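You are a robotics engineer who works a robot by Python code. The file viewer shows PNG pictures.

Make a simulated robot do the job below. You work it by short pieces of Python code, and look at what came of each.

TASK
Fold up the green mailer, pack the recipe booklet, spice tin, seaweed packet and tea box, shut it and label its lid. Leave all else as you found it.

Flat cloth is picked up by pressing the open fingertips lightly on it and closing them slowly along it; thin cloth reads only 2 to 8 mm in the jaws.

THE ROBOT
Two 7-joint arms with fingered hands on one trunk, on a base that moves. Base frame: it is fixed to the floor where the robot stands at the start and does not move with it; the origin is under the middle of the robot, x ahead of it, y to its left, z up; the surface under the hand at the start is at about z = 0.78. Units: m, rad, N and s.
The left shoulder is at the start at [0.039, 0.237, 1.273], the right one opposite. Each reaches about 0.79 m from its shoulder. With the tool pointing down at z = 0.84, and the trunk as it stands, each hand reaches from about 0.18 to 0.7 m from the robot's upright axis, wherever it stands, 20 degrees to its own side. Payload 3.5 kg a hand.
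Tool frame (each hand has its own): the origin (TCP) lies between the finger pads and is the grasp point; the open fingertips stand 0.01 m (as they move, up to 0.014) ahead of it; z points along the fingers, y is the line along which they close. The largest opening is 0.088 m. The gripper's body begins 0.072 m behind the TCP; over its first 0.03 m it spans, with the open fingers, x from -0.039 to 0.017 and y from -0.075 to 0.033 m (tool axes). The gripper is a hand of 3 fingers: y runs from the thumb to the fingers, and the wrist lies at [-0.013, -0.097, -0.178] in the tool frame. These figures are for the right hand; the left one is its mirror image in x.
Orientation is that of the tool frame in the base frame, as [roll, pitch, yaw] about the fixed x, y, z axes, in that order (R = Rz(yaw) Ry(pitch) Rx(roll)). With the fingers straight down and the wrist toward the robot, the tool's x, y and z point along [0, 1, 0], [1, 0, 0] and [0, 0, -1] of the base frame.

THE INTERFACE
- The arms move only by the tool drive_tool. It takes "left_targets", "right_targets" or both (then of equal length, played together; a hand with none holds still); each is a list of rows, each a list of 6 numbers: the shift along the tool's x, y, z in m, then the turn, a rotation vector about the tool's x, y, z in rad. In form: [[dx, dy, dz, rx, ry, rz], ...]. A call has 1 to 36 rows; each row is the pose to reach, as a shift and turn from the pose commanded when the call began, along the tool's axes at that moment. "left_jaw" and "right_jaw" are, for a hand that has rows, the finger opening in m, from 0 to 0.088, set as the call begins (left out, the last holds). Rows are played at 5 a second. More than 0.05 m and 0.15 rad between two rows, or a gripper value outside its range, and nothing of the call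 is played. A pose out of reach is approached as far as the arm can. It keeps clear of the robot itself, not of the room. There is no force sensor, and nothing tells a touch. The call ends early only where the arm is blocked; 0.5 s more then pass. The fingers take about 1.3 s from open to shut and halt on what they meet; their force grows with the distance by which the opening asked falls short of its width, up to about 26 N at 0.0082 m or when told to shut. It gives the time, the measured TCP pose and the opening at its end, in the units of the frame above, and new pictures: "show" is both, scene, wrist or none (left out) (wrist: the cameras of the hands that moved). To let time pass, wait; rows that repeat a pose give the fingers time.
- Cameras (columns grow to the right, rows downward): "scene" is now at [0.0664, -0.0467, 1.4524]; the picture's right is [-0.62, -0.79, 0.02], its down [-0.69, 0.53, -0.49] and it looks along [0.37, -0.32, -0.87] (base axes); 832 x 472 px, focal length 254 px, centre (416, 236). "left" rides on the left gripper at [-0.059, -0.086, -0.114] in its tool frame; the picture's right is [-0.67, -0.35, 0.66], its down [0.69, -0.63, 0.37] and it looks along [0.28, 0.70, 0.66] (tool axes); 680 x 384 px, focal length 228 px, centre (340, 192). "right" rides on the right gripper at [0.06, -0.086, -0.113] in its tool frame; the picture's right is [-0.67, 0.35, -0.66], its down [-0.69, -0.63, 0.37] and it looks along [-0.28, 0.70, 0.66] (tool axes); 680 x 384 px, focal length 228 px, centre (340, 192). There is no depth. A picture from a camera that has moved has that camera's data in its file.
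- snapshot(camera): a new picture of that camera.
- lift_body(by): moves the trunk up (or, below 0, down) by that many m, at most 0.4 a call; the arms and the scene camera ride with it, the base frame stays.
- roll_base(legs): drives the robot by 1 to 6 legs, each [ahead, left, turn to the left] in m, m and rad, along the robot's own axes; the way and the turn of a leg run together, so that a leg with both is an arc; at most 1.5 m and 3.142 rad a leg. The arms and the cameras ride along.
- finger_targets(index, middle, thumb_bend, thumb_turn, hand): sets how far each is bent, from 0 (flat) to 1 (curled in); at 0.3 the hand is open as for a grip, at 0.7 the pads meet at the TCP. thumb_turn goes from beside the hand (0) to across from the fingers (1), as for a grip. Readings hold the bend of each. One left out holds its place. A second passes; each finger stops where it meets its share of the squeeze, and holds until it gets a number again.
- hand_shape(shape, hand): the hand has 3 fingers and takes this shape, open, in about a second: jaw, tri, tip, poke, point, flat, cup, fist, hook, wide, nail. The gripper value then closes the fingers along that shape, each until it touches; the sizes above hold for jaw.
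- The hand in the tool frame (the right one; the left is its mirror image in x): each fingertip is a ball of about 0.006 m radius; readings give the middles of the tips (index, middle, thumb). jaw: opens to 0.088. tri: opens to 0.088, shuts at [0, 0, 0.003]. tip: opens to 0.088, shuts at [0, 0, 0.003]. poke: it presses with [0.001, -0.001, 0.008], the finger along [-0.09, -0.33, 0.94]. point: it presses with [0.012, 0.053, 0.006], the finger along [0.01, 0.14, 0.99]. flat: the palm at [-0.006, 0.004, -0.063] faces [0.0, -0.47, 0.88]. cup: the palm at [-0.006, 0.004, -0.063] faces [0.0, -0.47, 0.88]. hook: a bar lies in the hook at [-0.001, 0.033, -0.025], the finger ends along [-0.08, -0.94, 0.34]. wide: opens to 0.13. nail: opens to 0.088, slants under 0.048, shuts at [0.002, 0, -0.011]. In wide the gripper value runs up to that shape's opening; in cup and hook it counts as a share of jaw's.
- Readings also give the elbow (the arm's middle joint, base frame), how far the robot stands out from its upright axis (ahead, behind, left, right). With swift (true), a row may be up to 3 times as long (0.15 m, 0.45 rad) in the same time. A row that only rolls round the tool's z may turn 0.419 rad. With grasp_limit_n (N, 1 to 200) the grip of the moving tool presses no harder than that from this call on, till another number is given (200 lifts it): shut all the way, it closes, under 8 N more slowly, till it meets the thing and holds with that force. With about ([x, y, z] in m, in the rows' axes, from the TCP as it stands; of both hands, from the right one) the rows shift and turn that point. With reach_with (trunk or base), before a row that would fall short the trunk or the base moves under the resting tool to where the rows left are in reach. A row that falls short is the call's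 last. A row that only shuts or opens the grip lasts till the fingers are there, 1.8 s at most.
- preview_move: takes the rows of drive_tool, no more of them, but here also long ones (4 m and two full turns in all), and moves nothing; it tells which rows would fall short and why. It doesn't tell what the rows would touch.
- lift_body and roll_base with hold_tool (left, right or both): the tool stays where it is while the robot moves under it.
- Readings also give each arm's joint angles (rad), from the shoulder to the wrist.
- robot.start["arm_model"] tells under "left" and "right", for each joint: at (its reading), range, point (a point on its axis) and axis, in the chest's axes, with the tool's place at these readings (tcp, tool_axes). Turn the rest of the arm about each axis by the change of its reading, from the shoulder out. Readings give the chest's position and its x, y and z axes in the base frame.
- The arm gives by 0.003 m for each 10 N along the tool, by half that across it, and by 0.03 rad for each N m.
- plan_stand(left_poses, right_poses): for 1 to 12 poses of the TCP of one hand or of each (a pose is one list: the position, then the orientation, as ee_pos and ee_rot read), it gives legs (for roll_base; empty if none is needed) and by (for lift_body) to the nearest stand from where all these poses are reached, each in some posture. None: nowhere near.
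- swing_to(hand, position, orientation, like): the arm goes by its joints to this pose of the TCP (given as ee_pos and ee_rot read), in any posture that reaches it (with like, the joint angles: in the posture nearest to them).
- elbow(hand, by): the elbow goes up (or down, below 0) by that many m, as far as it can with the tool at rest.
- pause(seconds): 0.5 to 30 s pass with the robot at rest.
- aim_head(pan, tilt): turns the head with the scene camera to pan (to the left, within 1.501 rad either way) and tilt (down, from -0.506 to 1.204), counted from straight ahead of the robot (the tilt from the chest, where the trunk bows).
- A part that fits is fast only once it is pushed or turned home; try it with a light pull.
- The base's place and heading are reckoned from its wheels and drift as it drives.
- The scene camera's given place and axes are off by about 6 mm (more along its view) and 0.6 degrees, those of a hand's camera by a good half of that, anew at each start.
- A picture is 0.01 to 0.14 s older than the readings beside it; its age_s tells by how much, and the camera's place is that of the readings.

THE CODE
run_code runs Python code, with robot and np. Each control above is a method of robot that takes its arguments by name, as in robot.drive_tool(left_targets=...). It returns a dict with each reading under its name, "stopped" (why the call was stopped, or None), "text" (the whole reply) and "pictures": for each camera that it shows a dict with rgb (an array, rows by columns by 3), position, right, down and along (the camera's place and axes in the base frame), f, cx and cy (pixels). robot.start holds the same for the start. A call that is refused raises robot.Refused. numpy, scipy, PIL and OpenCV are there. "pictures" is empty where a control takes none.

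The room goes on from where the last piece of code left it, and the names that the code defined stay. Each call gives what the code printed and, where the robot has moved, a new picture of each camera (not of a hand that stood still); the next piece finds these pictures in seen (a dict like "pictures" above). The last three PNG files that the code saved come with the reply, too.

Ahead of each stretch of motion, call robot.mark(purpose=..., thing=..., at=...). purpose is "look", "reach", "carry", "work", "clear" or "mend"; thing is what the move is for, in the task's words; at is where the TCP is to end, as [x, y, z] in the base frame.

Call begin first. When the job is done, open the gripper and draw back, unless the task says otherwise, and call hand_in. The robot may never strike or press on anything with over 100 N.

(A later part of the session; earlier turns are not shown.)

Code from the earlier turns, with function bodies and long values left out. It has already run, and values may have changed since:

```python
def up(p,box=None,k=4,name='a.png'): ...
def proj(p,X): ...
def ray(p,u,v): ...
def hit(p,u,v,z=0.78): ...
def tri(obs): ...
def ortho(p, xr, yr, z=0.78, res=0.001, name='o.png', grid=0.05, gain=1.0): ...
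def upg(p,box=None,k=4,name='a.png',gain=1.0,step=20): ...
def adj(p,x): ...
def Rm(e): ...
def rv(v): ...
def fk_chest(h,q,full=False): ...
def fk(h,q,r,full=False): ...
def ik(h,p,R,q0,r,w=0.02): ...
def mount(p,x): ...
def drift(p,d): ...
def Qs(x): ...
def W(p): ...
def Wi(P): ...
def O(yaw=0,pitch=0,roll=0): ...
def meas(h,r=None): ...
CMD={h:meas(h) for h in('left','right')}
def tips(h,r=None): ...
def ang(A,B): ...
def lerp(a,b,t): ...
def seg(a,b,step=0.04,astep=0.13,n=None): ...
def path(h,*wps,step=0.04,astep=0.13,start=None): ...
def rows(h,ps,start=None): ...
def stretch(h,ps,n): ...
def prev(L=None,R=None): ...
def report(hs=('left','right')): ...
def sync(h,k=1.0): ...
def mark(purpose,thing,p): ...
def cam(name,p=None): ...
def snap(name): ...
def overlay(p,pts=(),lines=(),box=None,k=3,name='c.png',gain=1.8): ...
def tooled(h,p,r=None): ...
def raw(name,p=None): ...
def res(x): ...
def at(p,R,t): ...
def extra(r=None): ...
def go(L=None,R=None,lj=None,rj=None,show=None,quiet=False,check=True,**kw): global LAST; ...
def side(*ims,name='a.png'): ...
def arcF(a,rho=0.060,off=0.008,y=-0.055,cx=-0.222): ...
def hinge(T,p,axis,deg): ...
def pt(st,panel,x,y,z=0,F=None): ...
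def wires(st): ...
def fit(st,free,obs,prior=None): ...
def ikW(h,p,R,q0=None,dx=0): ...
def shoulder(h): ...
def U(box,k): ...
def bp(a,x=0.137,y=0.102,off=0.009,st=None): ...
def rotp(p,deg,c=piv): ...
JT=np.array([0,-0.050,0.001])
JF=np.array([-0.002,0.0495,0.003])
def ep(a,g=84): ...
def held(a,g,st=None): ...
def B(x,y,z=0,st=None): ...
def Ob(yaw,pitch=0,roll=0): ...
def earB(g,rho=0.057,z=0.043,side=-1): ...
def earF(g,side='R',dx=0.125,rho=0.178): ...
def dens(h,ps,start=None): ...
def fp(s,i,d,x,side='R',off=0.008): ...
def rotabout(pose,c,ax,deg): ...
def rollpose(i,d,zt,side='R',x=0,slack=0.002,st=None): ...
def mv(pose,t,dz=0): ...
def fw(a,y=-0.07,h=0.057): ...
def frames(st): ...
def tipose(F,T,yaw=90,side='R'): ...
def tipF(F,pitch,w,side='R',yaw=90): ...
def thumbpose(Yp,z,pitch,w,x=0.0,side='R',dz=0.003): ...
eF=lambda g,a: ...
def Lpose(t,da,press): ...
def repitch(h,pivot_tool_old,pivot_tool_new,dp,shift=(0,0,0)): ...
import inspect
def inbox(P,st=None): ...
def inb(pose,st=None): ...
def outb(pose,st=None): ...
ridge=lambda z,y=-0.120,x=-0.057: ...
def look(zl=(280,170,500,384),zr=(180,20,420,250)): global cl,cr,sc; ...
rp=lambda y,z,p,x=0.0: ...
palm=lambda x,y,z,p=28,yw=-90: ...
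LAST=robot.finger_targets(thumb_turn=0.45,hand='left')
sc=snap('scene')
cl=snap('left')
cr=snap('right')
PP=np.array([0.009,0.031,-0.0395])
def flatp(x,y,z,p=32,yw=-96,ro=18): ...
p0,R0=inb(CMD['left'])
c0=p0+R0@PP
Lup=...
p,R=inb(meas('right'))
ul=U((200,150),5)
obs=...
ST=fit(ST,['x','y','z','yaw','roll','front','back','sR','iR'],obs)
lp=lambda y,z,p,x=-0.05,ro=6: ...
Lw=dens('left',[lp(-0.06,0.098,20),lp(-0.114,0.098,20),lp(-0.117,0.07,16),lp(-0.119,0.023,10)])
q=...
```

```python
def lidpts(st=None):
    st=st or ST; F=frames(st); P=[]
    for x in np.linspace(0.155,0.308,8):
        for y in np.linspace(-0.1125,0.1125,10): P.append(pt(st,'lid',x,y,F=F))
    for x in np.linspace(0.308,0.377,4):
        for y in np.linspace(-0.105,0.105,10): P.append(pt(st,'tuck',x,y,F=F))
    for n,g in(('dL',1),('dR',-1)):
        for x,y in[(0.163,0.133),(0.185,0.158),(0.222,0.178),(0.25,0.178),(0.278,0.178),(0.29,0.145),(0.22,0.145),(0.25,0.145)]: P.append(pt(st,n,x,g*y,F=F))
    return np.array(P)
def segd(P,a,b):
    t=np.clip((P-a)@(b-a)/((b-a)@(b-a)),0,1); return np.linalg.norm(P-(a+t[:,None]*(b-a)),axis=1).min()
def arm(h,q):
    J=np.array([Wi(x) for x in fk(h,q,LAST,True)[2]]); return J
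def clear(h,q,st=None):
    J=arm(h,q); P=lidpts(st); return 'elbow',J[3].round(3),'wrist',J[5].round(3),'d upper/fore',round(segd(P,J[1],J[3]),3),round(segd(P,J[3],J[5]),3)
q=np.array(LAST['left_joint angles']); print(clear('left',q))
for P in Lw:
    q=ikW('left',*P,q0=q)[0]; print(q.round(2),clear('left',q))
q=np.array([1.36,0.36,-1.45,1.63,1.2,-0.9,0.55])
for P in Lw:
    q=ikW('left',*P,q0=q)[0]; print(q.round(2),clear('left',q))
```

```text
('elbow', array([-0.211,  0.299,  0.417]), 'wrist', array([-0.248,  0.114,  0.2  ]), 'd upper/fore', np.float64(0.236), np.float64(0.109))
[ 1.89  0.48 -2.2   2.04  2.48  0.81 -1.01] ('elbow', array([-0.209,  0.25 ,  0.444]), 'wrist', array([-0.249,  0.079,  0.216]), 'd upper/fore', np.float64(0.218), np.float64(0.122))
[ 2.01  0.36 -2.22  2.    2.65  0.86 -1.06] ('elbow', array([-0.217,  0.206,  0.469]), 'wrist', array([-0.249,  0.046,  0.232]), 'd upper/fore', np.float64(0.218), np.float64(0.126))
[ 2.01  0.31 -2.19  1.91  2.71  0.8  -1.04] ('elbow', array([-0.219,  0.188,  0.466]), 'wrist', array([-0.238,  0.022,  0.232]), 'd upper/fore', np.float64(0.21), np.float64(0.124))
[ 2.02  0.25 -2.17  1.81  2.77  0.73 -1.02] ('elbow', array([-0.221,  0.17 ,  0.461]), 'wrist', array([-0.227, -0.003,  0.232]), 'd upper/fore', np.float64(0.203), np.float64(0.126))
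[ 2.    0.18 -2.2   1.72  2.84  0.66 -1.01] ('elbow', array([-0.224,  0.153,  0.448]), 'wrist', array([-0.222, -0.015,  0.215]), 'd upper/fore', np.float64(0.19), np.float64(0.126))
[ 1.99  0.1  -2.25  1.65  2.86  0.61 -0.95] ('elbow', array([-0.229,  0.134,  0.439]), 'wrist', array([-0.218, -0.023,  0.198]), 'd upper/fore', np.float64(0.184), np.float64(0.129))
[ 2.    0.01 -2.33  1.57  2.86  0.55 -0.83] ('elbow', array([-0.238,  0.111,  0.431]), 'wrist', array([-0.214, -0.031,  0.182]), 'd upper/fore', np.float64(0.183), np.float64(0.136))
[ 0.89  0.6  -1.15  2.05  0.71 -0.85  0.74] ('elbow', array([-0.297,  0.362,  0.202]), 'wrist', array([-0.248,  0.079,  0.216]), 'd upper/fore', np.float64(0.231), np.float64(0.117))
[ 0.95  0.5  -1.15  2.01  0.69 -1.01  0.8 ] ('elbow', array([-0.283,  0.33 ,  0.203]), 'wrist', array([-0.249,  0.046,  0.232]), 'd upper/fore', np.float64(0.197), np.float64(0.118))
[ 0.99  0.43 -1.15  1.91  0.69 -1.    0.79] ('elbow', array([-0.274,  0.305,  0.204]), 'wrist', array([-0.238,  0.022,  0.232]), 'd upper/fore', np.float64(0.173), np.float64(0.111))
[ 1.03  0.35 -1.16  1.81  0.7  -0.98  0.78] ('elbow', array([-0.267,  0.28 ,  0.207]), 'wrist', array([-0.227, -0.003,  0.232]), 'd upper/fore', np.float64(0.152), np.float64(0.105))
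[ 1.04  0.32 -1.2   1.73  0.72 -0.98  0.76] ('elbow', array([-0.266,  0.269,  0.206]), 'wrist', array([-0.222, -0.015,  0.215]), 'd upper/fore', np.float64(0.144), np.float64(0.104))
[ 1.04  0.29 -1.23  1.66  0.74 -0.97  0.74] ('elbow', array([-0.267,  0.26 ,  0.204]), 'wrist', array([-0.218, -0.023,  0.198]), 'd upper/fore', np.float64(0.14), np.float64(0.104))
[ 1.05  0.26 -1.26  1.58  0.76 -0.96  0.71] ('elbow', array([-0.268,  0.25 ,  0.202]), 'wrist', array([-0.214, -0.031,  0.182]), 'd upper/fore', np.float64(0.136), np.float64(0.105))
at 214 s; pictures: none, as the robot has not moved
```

```python
ST['roll']=0
mark('reach','green mailer',Lw[-1][0])
LAST=robot.hand_shape(shape='jaw',hand='left')
report()
Lw=dens('left',[lp(-0.05,0.096,21),lp(-0.085,0.10,20),lp(-0.112,0.098,20),lp(-0.115,0.075,17)])
go(L=Lw,lj=0.034)
report(['right'])
look((200,120,460,384),(100,0,480,330))
```

```text
left tcp [-0.2088 -0.0464  0.0824] err mm [-1.1 -0.6  5.7] rot [0.2 0.4 0.1] open 0.0816 jaw [0.3, 0.29, 0.35, 0.85]
   tipsW [[-0.1942, -0.0908, 0.1006], [-0.181, -0.0867, 0.0994], [-0.2355, -0.0322, 0.0688]] tool [[-0.0054, 0.0498, 0.0024], [0.0084, 0.0511, 0.0029], [-0.0178, -0.0276, 0.0046]] q [1.778, 0.611, -2.176, 2.079, 2.32, 0.719, -0.913]
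right tcp [-0.1107 -0.1254  0.0239] err mm [-1.3  0.2  4. ] rot [ 0.3 -0.2 -0.1] open 0.0116 jaw [0.69, 0.69, 0.66, 1.0]
   tipsW [[-0.1186, -0.1178, 0.0195], [-0.1056, -0.1125, 0.0203], [-0.1075, -0.1329, 0.0248]] tool [[0.0047, 0.0105, 0.0026], [-0.0094, 0.0107, 0.0018], [-0.0004, -0.0082, 0.0005]] q [0.724, 0.426, -0.412, 1.484, 1.834, -2.126, -0.538]
NOTE ["left joints allow a turn about the tool's z of: [1.92, -0.175]"]
t 216.2
left tcp [-0.1585 -0.1401  0.0741] err mm [ 0.2  0.4 -1. ] rot [ 0.1 -0.1 -0. ] open 0.0299 jaw [0.56, 0.55, 0.57, 1.0]
   tipsW [[-0.1542, -0.1612, 0.0767], [-0.1416, -0.1562, 0.0788], [-0.1675, -0.1229, 0.0655]] tool [[-0.0051, 0.0209, 0.0031], [0.0086, 0.0221, 0.0027], [-0.0015, -0.021, 0.0025]] q [2.002, 0.201, -2.199, 1.756, 2.81, 0.689, -1.014]
right tcp [-0.1087 -0.1265  0.0203] err mm [ 0.7 -0.9  0.4] rot [ 0.1 -0.2 -0.1] open 0.0111 jaw [0.68, 0.69, 0.66, 1.0]
   tipsW [[-0.1166, -0.1189, 0.0159], [-0.1039, -0.1142, 0.0179], [-0.106, -0.1327, 0.0211]] tool [[0.0047, 0.0105, 0.0026], [-0.0089, 0.0101, 0.0007], [-0.0003, -0.0068, 0.0004]] q [0.721, 0.426, -0.41, 1.482, 1.831, -2.126, -0.541]
L tips box [[-0.0544, -0.1357, 0.0766], [-0.0408, -0.1364, 0.0787], [-0.0509, -0.0954, 0.0654]]
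R tips box [[-0.0028, -0.1125, 0.0158], [0.0108, -0.1134, 0.0178], [0.0012, -0.1295, 0.021]]
at 216 s; pictures: scene, left, a.png, b.png
```

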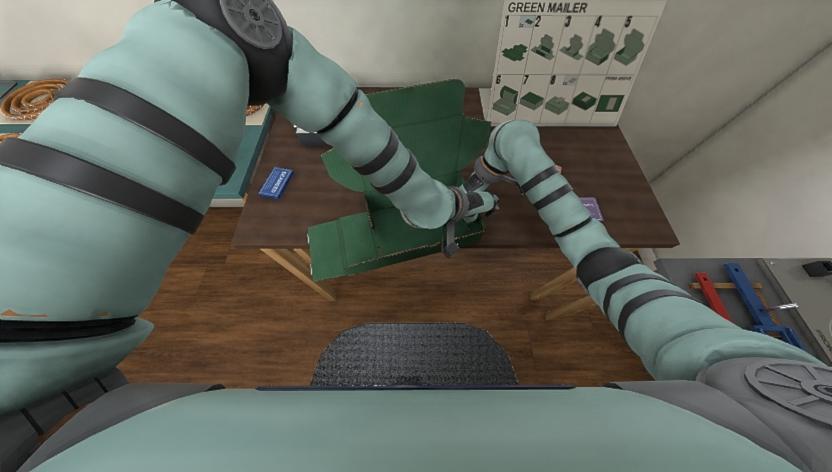

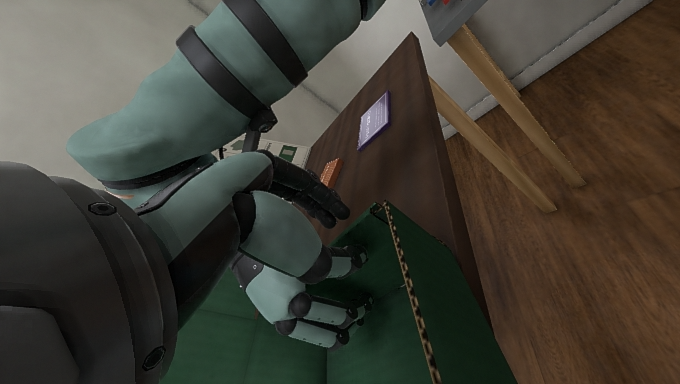

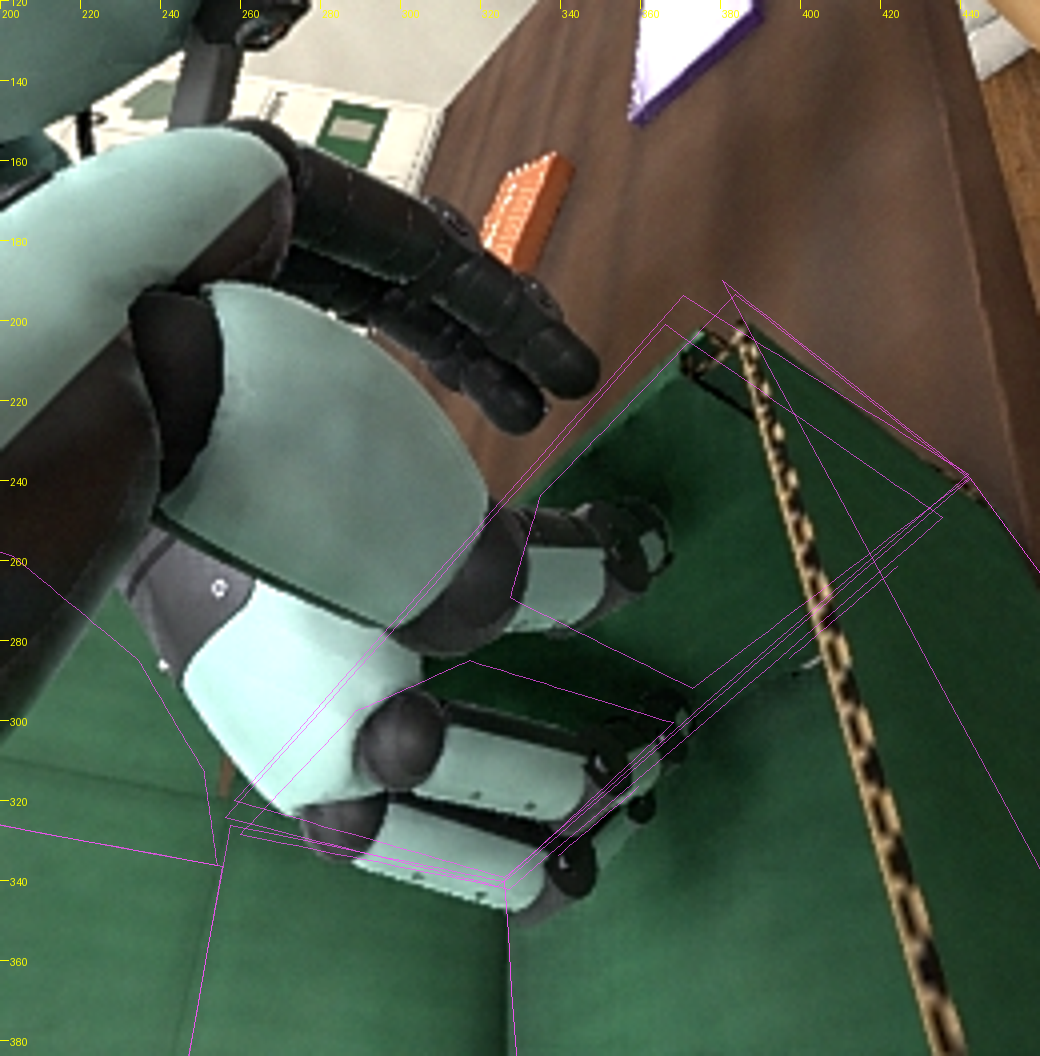

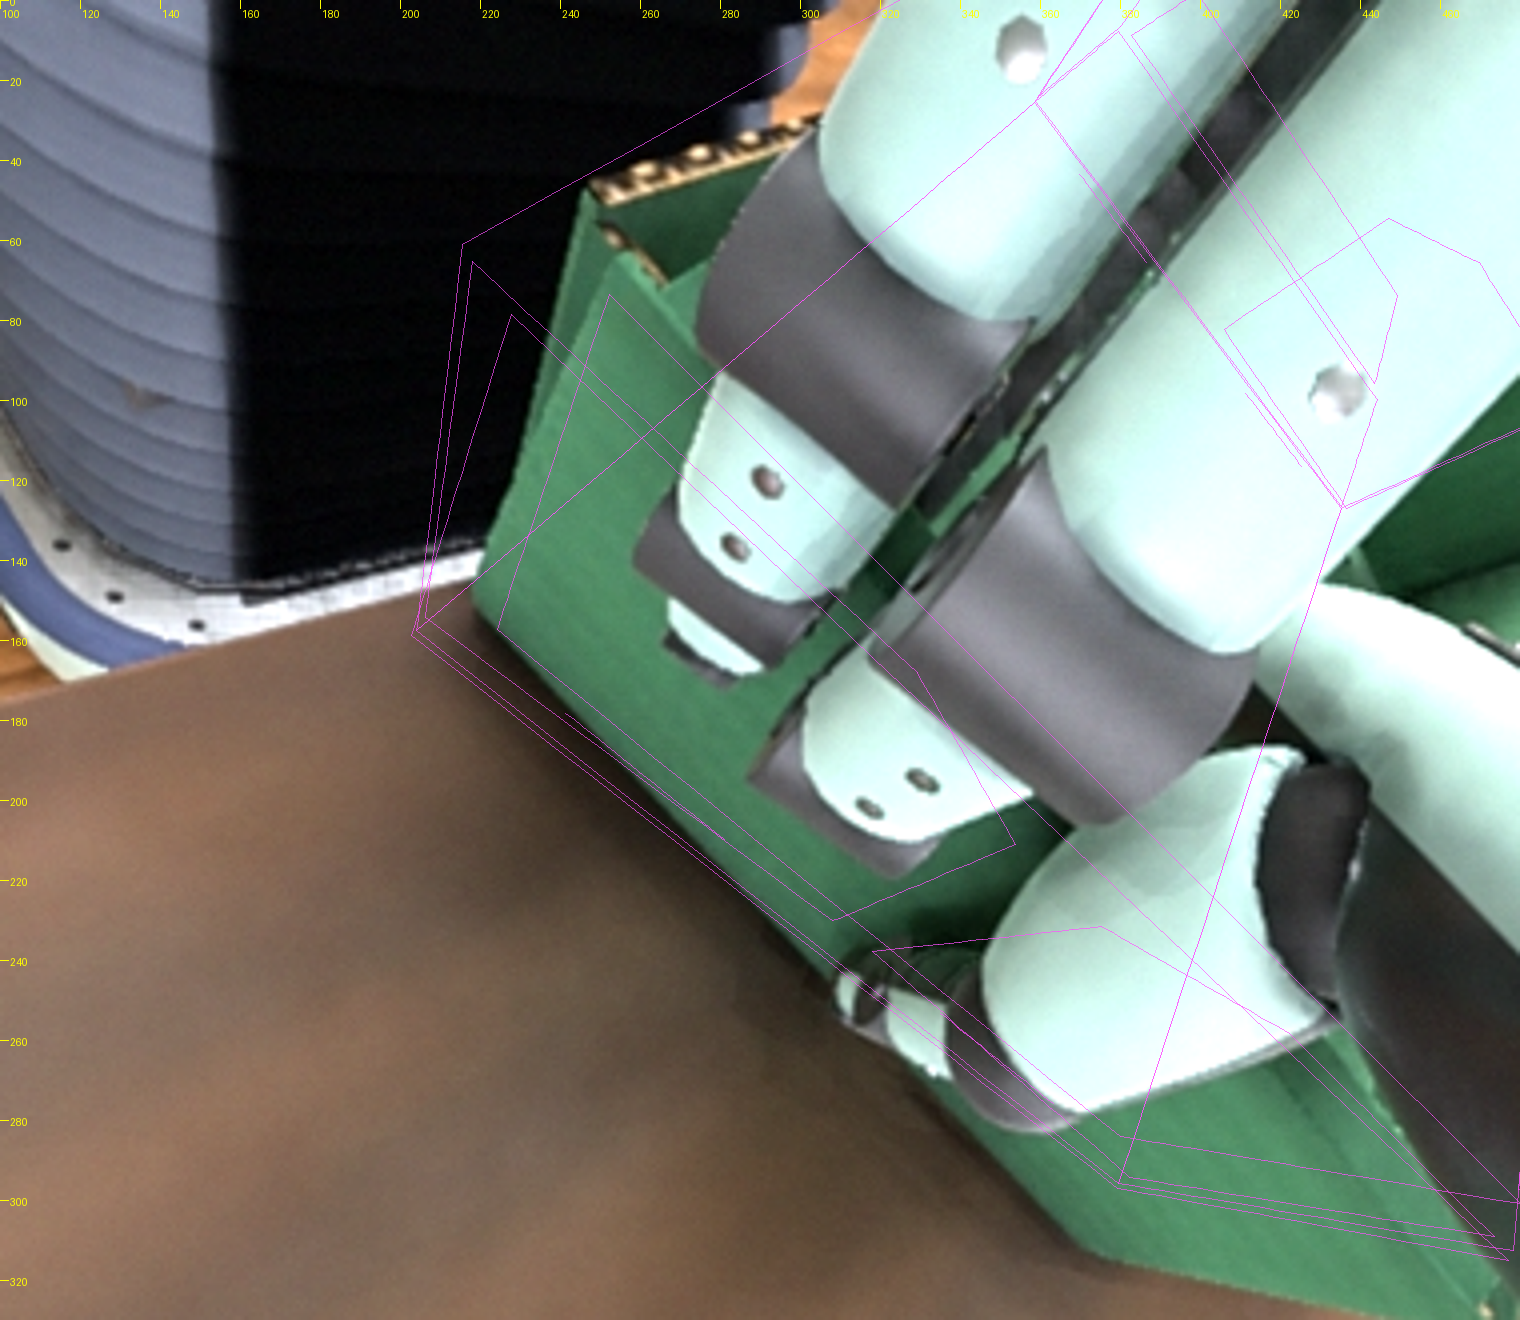

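```python
ul=U((200,120),4); ur=U((100,0),4)
obs=[(cr,ur(474,605),'base',-0.0807,-0.1235),(cr,ur(1085,1250),'base',0.0807,-0.1235),(cr,ur(592,185),'front',-0.1547,-0.1215),(cr,ur(622,255),'sR',-0.0807,-0.198),
(cl,ul(741,328),'front',-0.1547,-0.1215),(cl,ul(686,368),'iR',-0.077,-0.205),(cl,ul(802,668),'iR',-0.028,-0.2815),(cl,ul(980,500),'base',-0.0807,-0.1225),(cl,ul(508,1000),'base',0.0795,-0.07),
(sc,(321,154),'dL',0.278,0.178),(sc,(307,228),'iL',0.073,0.279),(sc,(313,280),'iL',-0.073,0.279)]
obs=[o for o in obs if o[4]!=-0.07]
ST=fit(ST,['x','y','yaw','front','back'],obs)
print('L tips box',np.round(inbox(tips('left')),4).tolist()); print('R tips box',np.round(inbox(tips('right')),4).tolist())
print(inb(CMD['left'])[0],inb(CMD['right'])[0])
Lw=path('left',lp(-0.1185,0.05,13,x=-0.049),lp(-0.119,0.024,9,x=-0.048),step=0.014,astep=0.07)
print(prev(L=Lw))
```

```text
{'x': -0.1423, 'y': -0.0089, 'yaw': 15.3104, 'front': 84.7809, 'back': 83.4339} res [-0.7 -3.4  1.5  0.8 -3.2  2.7 -2.4  0.6  0.1  0.6 -2.5  1.4 -1.7  2.5  4.4  5.6  0.2 -0.   0.6 -1.1 -0.3  0.7]
L tips box [[-0.0517, -0.1438, 0.0766], [-0.0382, -0.1423, 0.0787], [-0.0544, -0.1033, 0.0654]]
R tips box [[-0.0042, -0.1129, 0.0158], [0.0093, -0.1117, 0.0178], [0.0023, -0.129, 0.021]]
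[-0.0505 -0.1226  0.075 ] [ 0.0009 -0.1213  0.0198]
every row is in reach
left fingertips at the last pose, as now bent (base frame): [[0.197, -0.471, 0.807], [0.211, -0.47, 0.809], [0.195, -0.43, 0.801]]
at 216 s; pictures: scene
```

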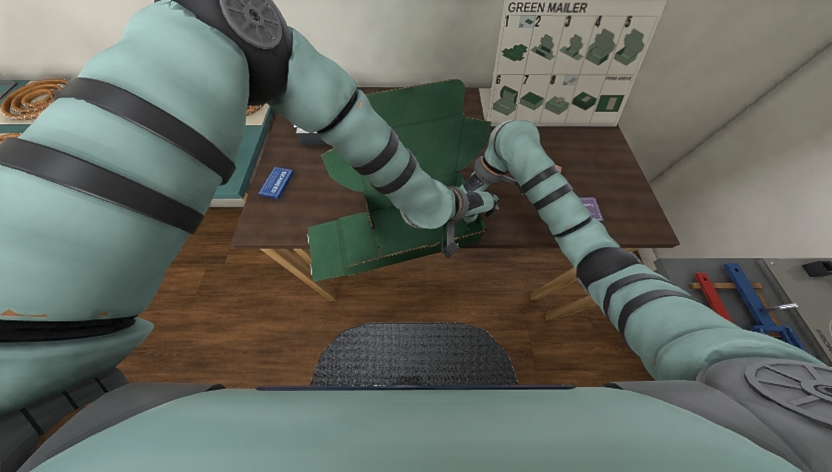

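```python
Lw=path('left',lp(-0.1195,0.05,13,x=-0.049),lp(-0.120,0.024,9,x=-0.048),step=0.014,astep=0.07)
go(L=Lw)
report(['right'])
mark('work','green mailer',Lw[-1][0])
go(L=[Lw[-1]],lj=0.0)
report(['right'])
look()
upg(cl,(280,150,480,350),6,'a.png',3.5,10)
upg(cr,None,2,'b.png',2.0,20)
```

```text
NOTE ["left joints allow a turn about the tool's z of: [1.396, -0.175]"]
t 217.8
left tcp [-0.1565 -0.1381  0.0241] err mm [ 0.4 -0.8  0. ] rot [ 0.  -0.2 -0.1] open 0.0311 jaw [0.54, 0.54, 0.56, 1.0]
   tipsW [[-0.1543, -0.1615, 0.023], [-0.1412, -0.1576, 0.0254], [-0.162, -0.1165, 0.0179]] tool [[-0.0045, 0.0227, 0.0043], [0.0094, 0.0227, 0.0033], [0.0, -0.023, 0.0026]] q [1.915, 0.136, -2.238, 1.566, 2.78, 0.391, -0.962]
right tcp [-0.1084 -0.1264  0.0201] err mm [ 1.  -0.7  0.2] rot [ 0.1 -0.2 -0.1] open 0.0088 jaw [0.7, 0.7, 0.67, 1.0]
   tipsW [[-0.1157, -0.1205, 0.0168], [-0.101, -0.1151, 0.0173], [-0.1042, -0.1332, 0.0193]] tool [[0.0048, 0.0085, 0.0018], [-0.0109, 0.0083, 0.0014], [-0.0015, -0.0076, 0.0022]] q [0.721, 0.426, -0.41, 1.484, 1.829, -2.126, -0.541]
NOTE ["left joints allow a turn about the tool's z of: [1.396, -0.175]"]
t 219.4
left tcp [-0.1568 -0.1386  0.024 ] err mm [ 0.1 -1.3 -0.1] rot [ 0.  -0.2 -0.1] open 0.002 jaw [0.67, 0.66, 0.69, 1.0]
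   tipsW [[-0.1585, -0.1484, 0.0206], [-0.1462, -0.1443, 0.0224], [-0.1584, -0.1318, 0.0206]] tool [[-0.0047, 0.0084, 0.0043], [0.0084, 0.008, 0.0038], [0.0, -0.0074, 0.0023]] q [1.915, 0.136, -2.238, 1.564, 2.782, 0.391, -0.962]
right tcp [-0.1088 -0.1261  0.0201] err mm [ 0.6 -0.5  0.2] rot [ 0.1 -0.3 -0.1] open 0.0087 jaw [0.7, 0.7, 0.67, 1.0]
   tipsW [[-0.1175, -0.1202, 0.0169], [-0.1025, -0.1152, 0.0166], [-0.1047, -0.1329, 0.0193]] tool [[0.006, 0.009, 0.0016], [-0.0098, 0.0085, 0.0021], [-0.0015, -0.0076, 0.0022]] q [0.721, 0.426, -0.412, 1.484, 1.829, -2.124, -0.541]
L tips box [[-0.0525, -0.1303, 0.0205], [-0.0395, -0.1296, 0.0223], [-0.048, -0.1143, 0.0205]]
R tips box [[-0.0055, -0.1139, 0.0168], [0.0103, -0.113, 0.0165], [0.0036, -0.1296, 0.0192]]
at 219 s; pictures: scene, left, a.png, b.png
```

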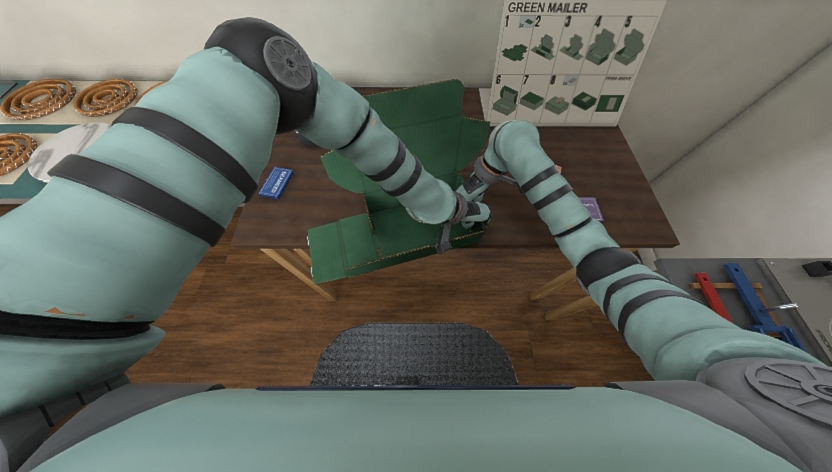

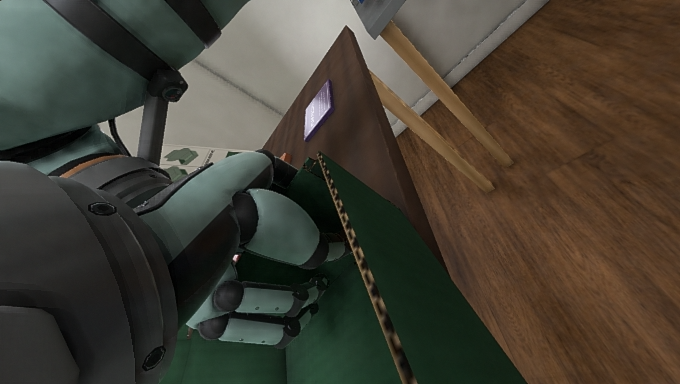

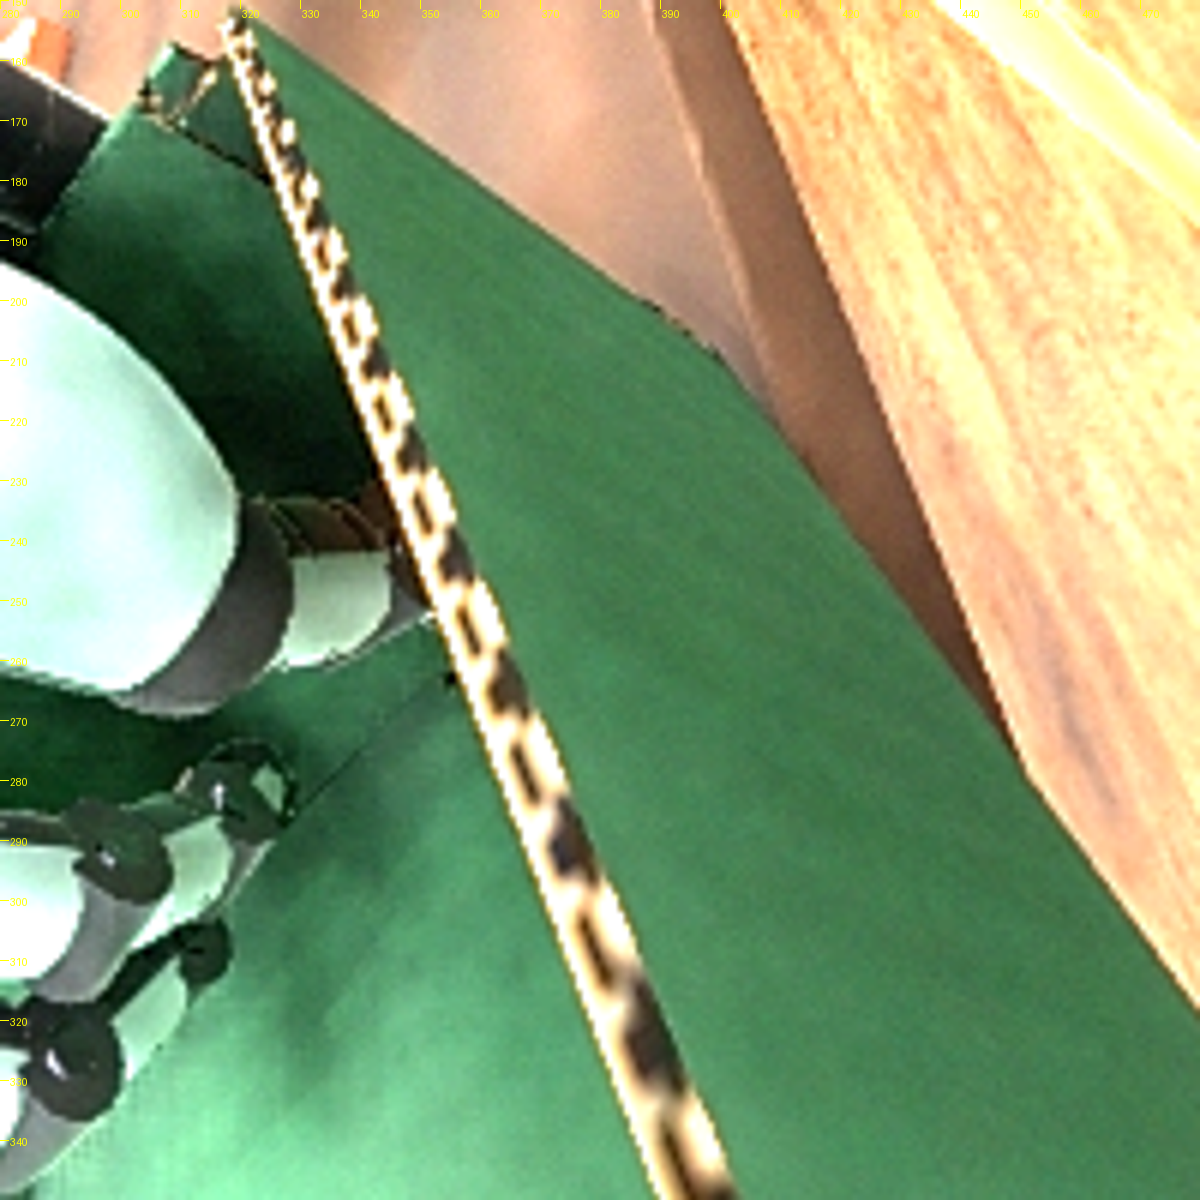

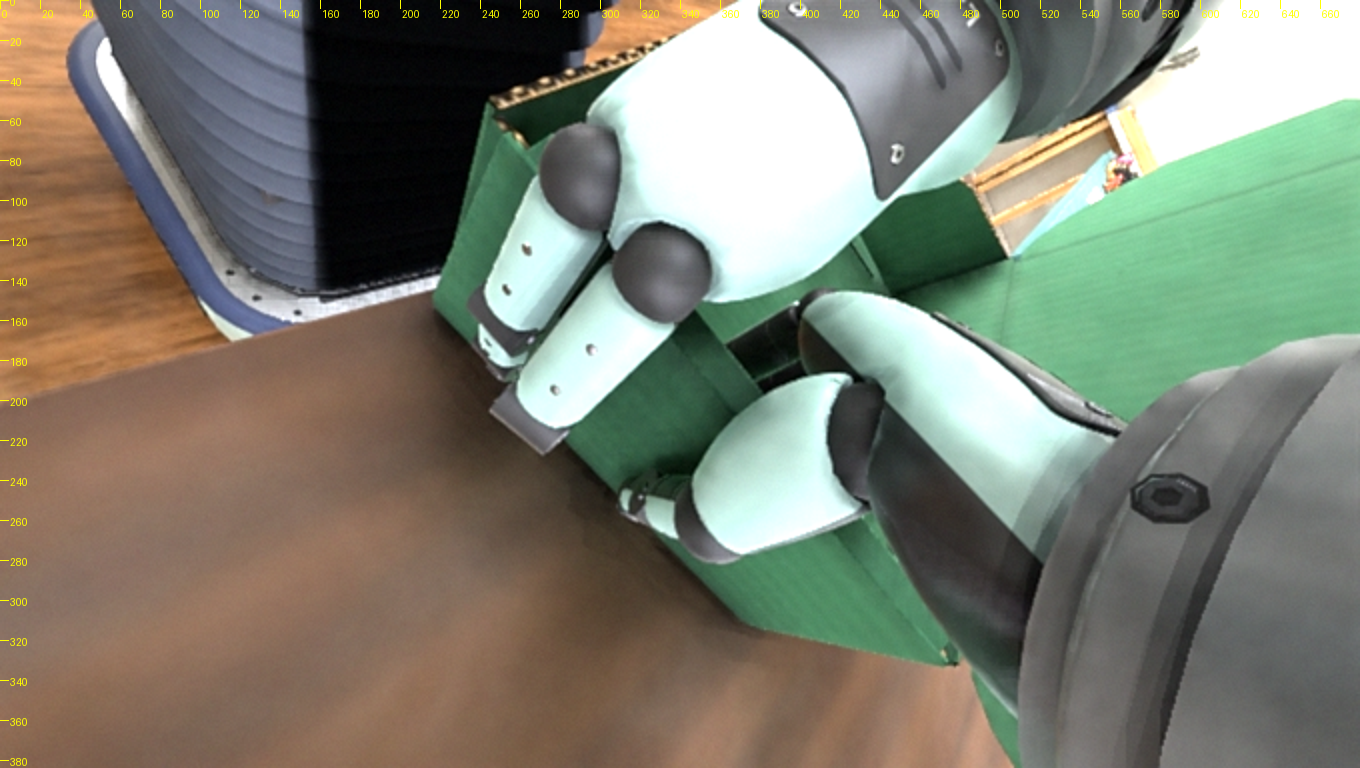

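```python
pL,RL=CMD['left']; pR,RR=CMD['right']
mark('work','green mailer',pL-[0,0,0.012])
go(L=[(pL-[0,0,d],RL) for d in(0.003,0.006,0.009,0.012)],R=[(pR-[0,0,d],RR) for d in(0.002,0.004,0.006,0.007)])
look()
upg(cl,(240,130,440,384),5,'a.png',3.5,10)
upg(cr,None,2,'b.png',2.0,20)
```

```text
NOTE ["left joints allow a turn about the tool's z of: [1.396, -0.175]", "right joints allow a turn about the tool's z of: [1.745, -2.443]"]
t 220.5
left tcp [-0.1571 -0.137   0.0209] err mm [-0.2  0.3  8.8] rot [-0.2 -0.2  0.1] open 0.0026 jaw [0.67, 0.66, 0.69, 1.0]
   tipsW [[-0.1588, -0.1468, 0.0175], [-0.1489, -0.1442, 0.0191], [-0.158, -0.1317, 0.0186]] tool [[-0.0047, 0.0084, 0.0043], [0.0056, 0.0087, 0.0039], [0.0004, -0.0056, 0.0015]] q [1.899, 0.131, -2.241, 1.545, 2.775, 0.386, -0.956]
right tcp [-0.1104 -0.125   0.0187] err mm [-1.   0.7  5.8] rot [ 0.2 -0.4 -0.2] open 0.0088 jaw [0.7, 0.7, 0.67, 1.0]
   tipsW [[-0.118, -0.1186, 0.0155], [-0.1045, -0.1142, 0.0162], [-0.1062, -0.1318, 0.0179]] tool [[0.0049, 0.0091, 0.0016], [-0.0093, 0.0083, 0.0011], [-0.0015, -0.0076, 0.0022]] q [0.719, 0.419, -0.408, 1.466, 1.815, -2.115, -0.562]
L tips box [[-0.0523, -0.1287, 0.0174], [-0.0421, -0.1287, 0.019], [-0.0476, -0.1143, 0.0185]]
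R tips box [[-0.0055, -0.1122, 0.0154], [0.0087, -0.1116, 0.0161], [0.0024, -0.1281, 0.0178]]
at 221 s; pictures: scene, a.png, b.png
```

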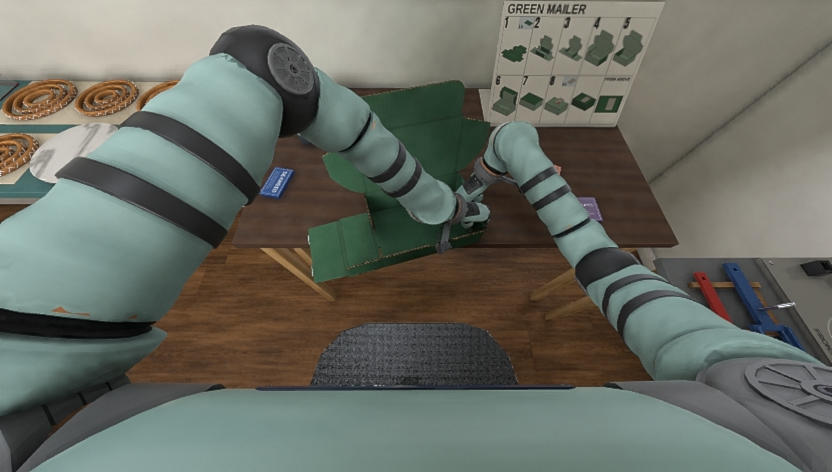

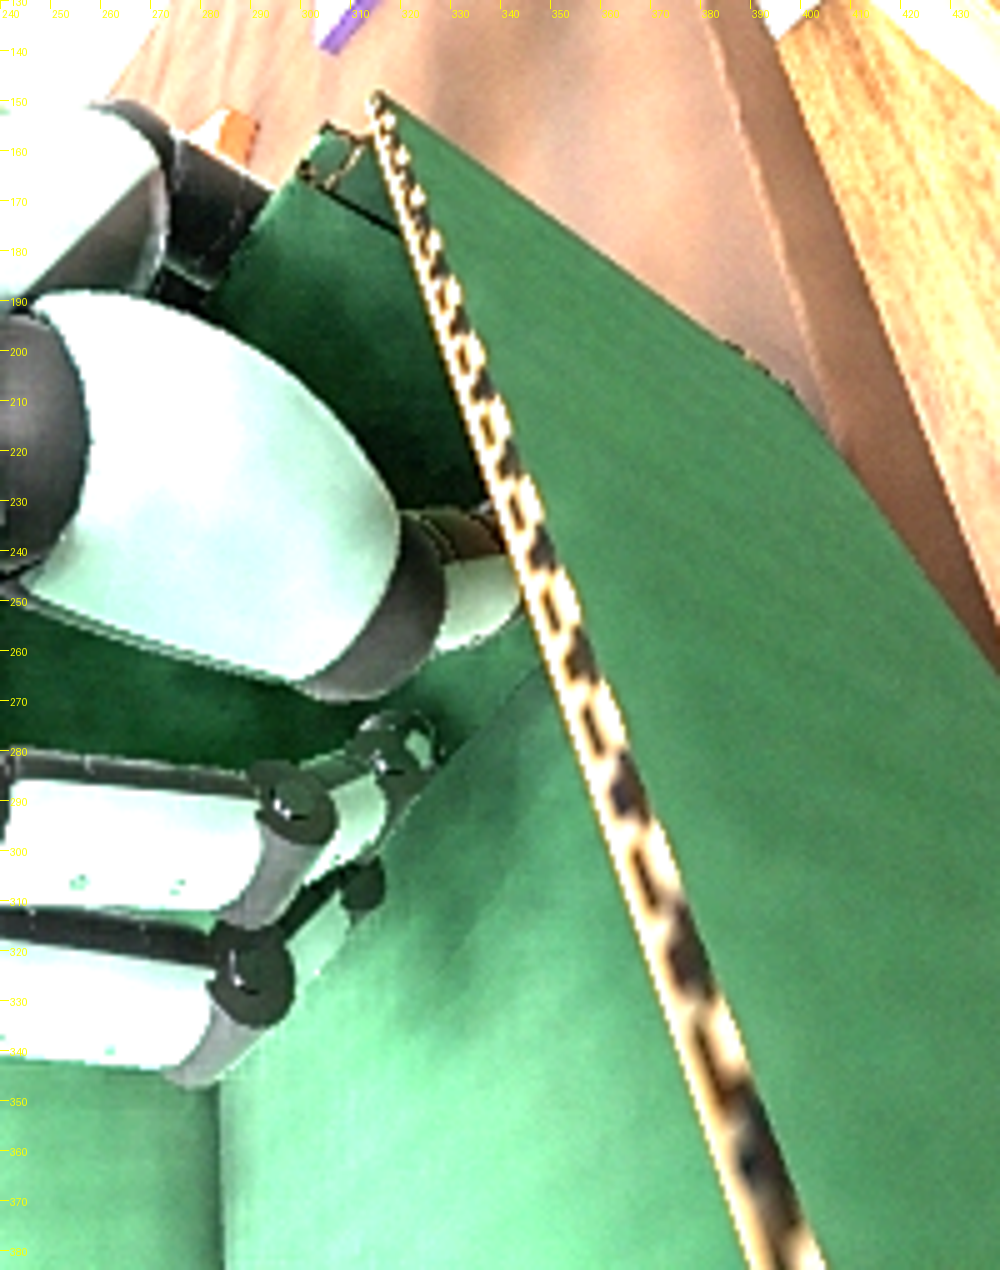

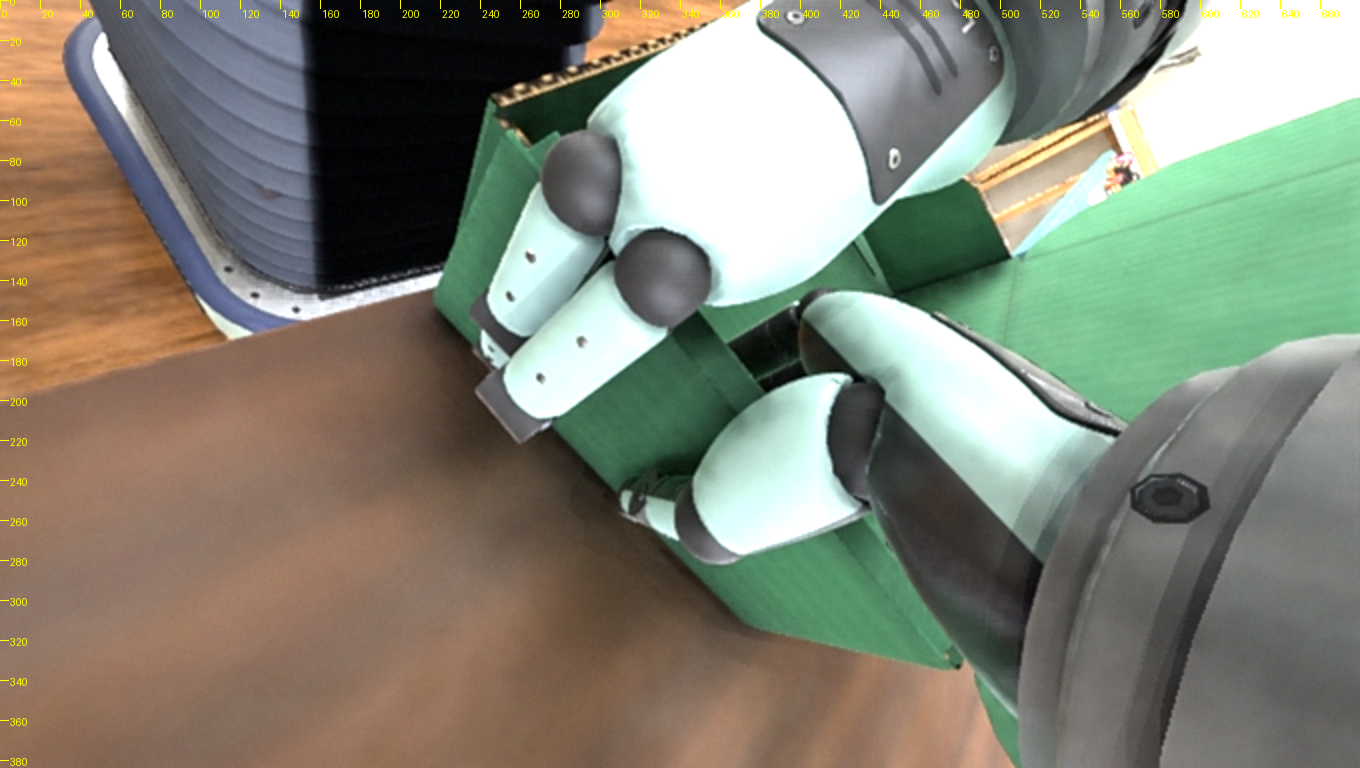

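```python
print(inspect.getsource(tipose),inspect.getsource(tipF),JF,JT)
mark('clear','green mailer',B(-0.05,-0.06,0.10))
go(L=[(pL-[0,0,0.003],RL),(pL,RL)],R=[(pR-[0,0,0.003],RR),(pR,RR)],lj=0.032,quiet=True)
Lw=dens('left',[lp(-0.119,0.05,12,x=-0.048),lp(-0.116,0.078,16,x=-0.048),lp(-0.108,0.099,18,x=-0.048),lp(-0.07,0.104,14,x=-0.05),lp(-0.03,0.106,8,x=-0.055,ro=3)])
go(L=Lw)
report(['right'])
look()
upg(cl,(240,130,440,384),5,'a.png',3.5,10)
upg(cr,None,2,'b.png',2.0,20)
```

```text
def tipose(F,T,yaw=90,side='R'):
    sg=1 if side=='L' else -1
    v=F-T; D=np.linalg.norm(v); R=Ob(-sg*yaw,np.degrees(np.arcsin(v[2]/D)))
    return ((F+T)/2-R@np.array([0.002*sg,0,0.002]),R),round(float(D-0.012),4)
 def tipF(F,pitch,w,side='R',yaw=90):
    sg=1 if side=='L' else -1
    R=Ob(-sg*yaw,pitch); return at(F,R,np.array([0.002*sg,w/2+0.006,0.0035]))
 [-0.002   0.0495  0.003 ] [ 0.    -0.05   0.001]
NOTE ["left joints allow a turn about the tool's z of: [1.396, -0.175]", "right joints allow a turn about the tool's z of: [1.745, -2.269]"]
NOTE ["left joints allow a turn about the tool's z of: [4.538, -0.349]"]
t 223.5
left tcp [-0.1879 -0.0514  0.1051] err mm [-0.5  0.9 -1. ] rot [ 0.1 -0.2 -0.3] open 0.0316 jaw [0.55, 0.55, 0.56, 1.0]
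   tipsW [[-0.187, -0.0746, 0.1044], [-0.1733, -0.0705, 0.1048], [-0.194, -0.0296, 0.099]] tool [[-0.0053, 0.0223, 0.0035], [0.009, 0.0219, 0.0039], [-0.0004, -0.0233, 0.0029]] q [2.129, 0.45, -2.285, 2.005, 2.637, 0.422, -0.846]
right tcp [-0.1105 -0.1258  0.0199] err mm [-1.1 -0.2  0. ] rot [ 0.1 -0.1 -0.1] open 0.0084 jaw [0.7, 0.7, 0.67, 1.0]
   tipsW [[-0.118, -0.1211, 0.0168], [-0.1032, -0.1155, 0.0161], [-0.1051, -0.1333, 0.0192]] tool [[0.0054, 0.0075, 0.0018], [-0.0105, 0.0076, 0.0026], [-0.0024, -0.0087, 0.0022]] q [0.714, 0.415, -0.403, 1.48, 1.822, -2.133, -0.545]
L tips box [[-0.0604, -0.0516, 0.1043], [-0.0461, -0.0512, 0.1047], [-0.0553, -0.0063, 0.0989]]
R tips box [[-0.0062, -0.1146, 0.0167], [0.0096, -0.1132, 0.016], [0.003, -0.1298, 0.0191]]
at 223 s; pictures: scene, left, a.png, b.png
```

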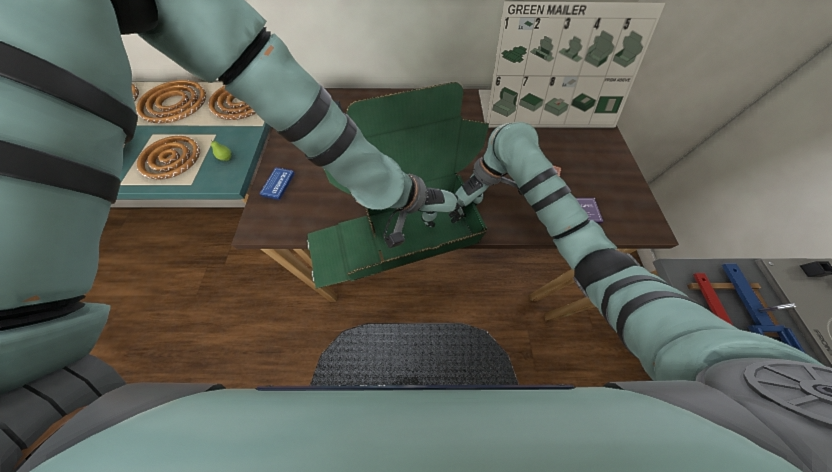

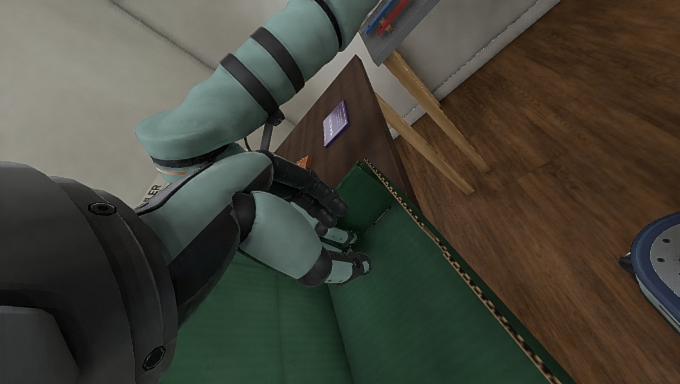

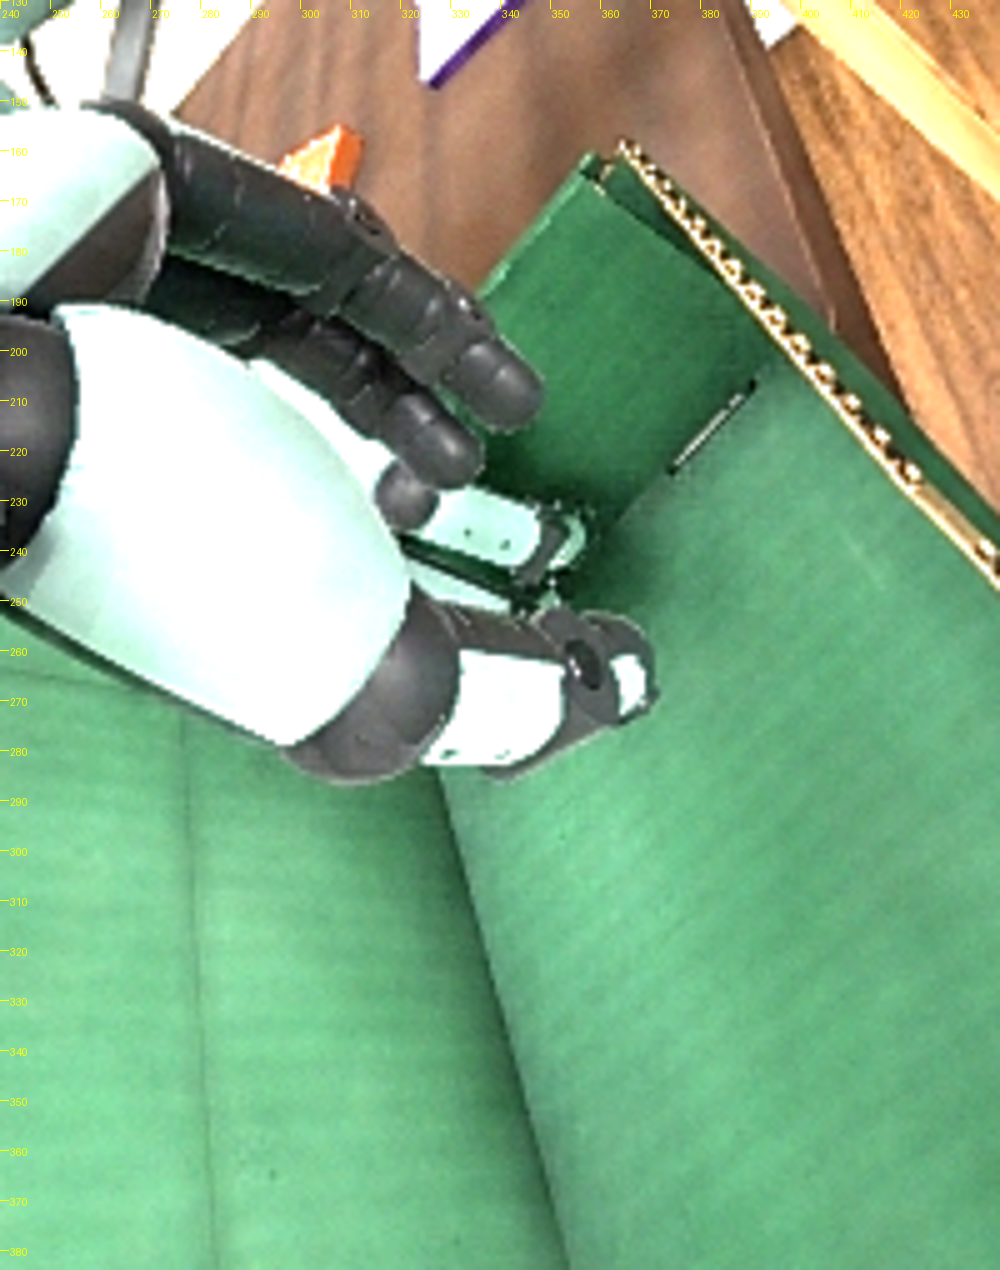

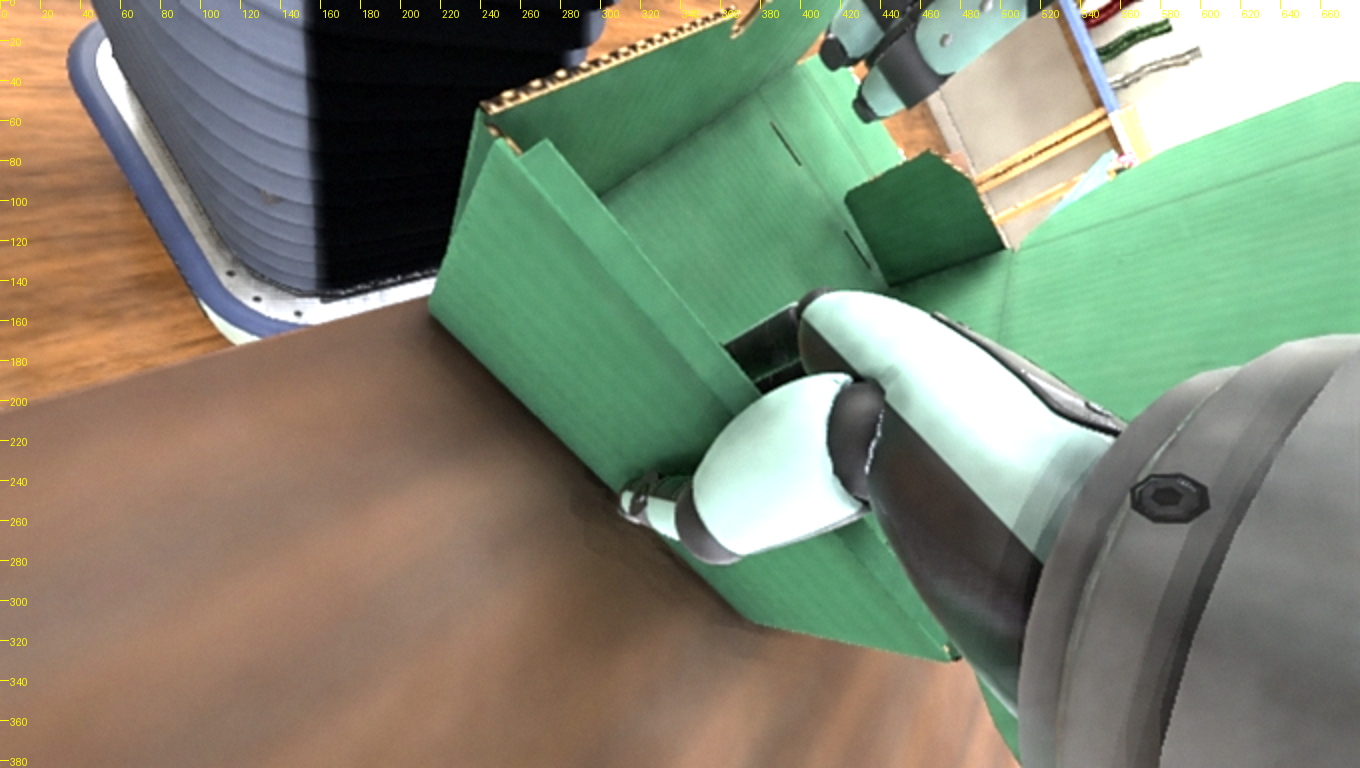

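```python
cl0=cl; cr0=cr
mark('clear','green mailer',CMD['right'][0])
go(R=[CMD['right']],rj=0.03)
look()
side(upg(cl0,(345,150,405,240),9,None,3.5,10),upg(cl,(345,150,405,240),9,None,3.5,10),name='a.png')
upg(cr,None,2,'b.png',2.0,20)
```

```text
NOTE ["right joints allow a turn about the tool's z of: [1.745, -2.443]"]
t 224.9
right tcp [-0.1104 -0.1248  0.0194] err mm [-1.   0.9 -0.5] rot [ 0.  -0.2 -0. ] open 0.0316 jaw [0.57, 0.57, 0.55, 1.0]
   tipsW [[-0.1219, -0.1075, 0.0122], [-0.1075, -0.1033, 0.0135], [-0.1016, -0.1452, 0.0213]] tool [[0.0046, 0.0212, 0.0035], [-0.0104, 0.0198, 0.0025], [-0.001, -0.0222, 0.002]] q [0.716, 0.415, -0.405, 1.48, 1.822, -2.133, -0.545]
L tips box [[-0.0595, -0.052, 0.1042], [-0.0452, -0.0516, 0.1045], [-0.0545, -0.0068, 0.0988]]
R tips box [[-0.0064, -0.1005, 0.0121], [0.0087, -0.1002, 0.0134], [0.0033, -0.1422, 0.0212]]
at 225 s; pictures: scene, right, a.png, b.png
```

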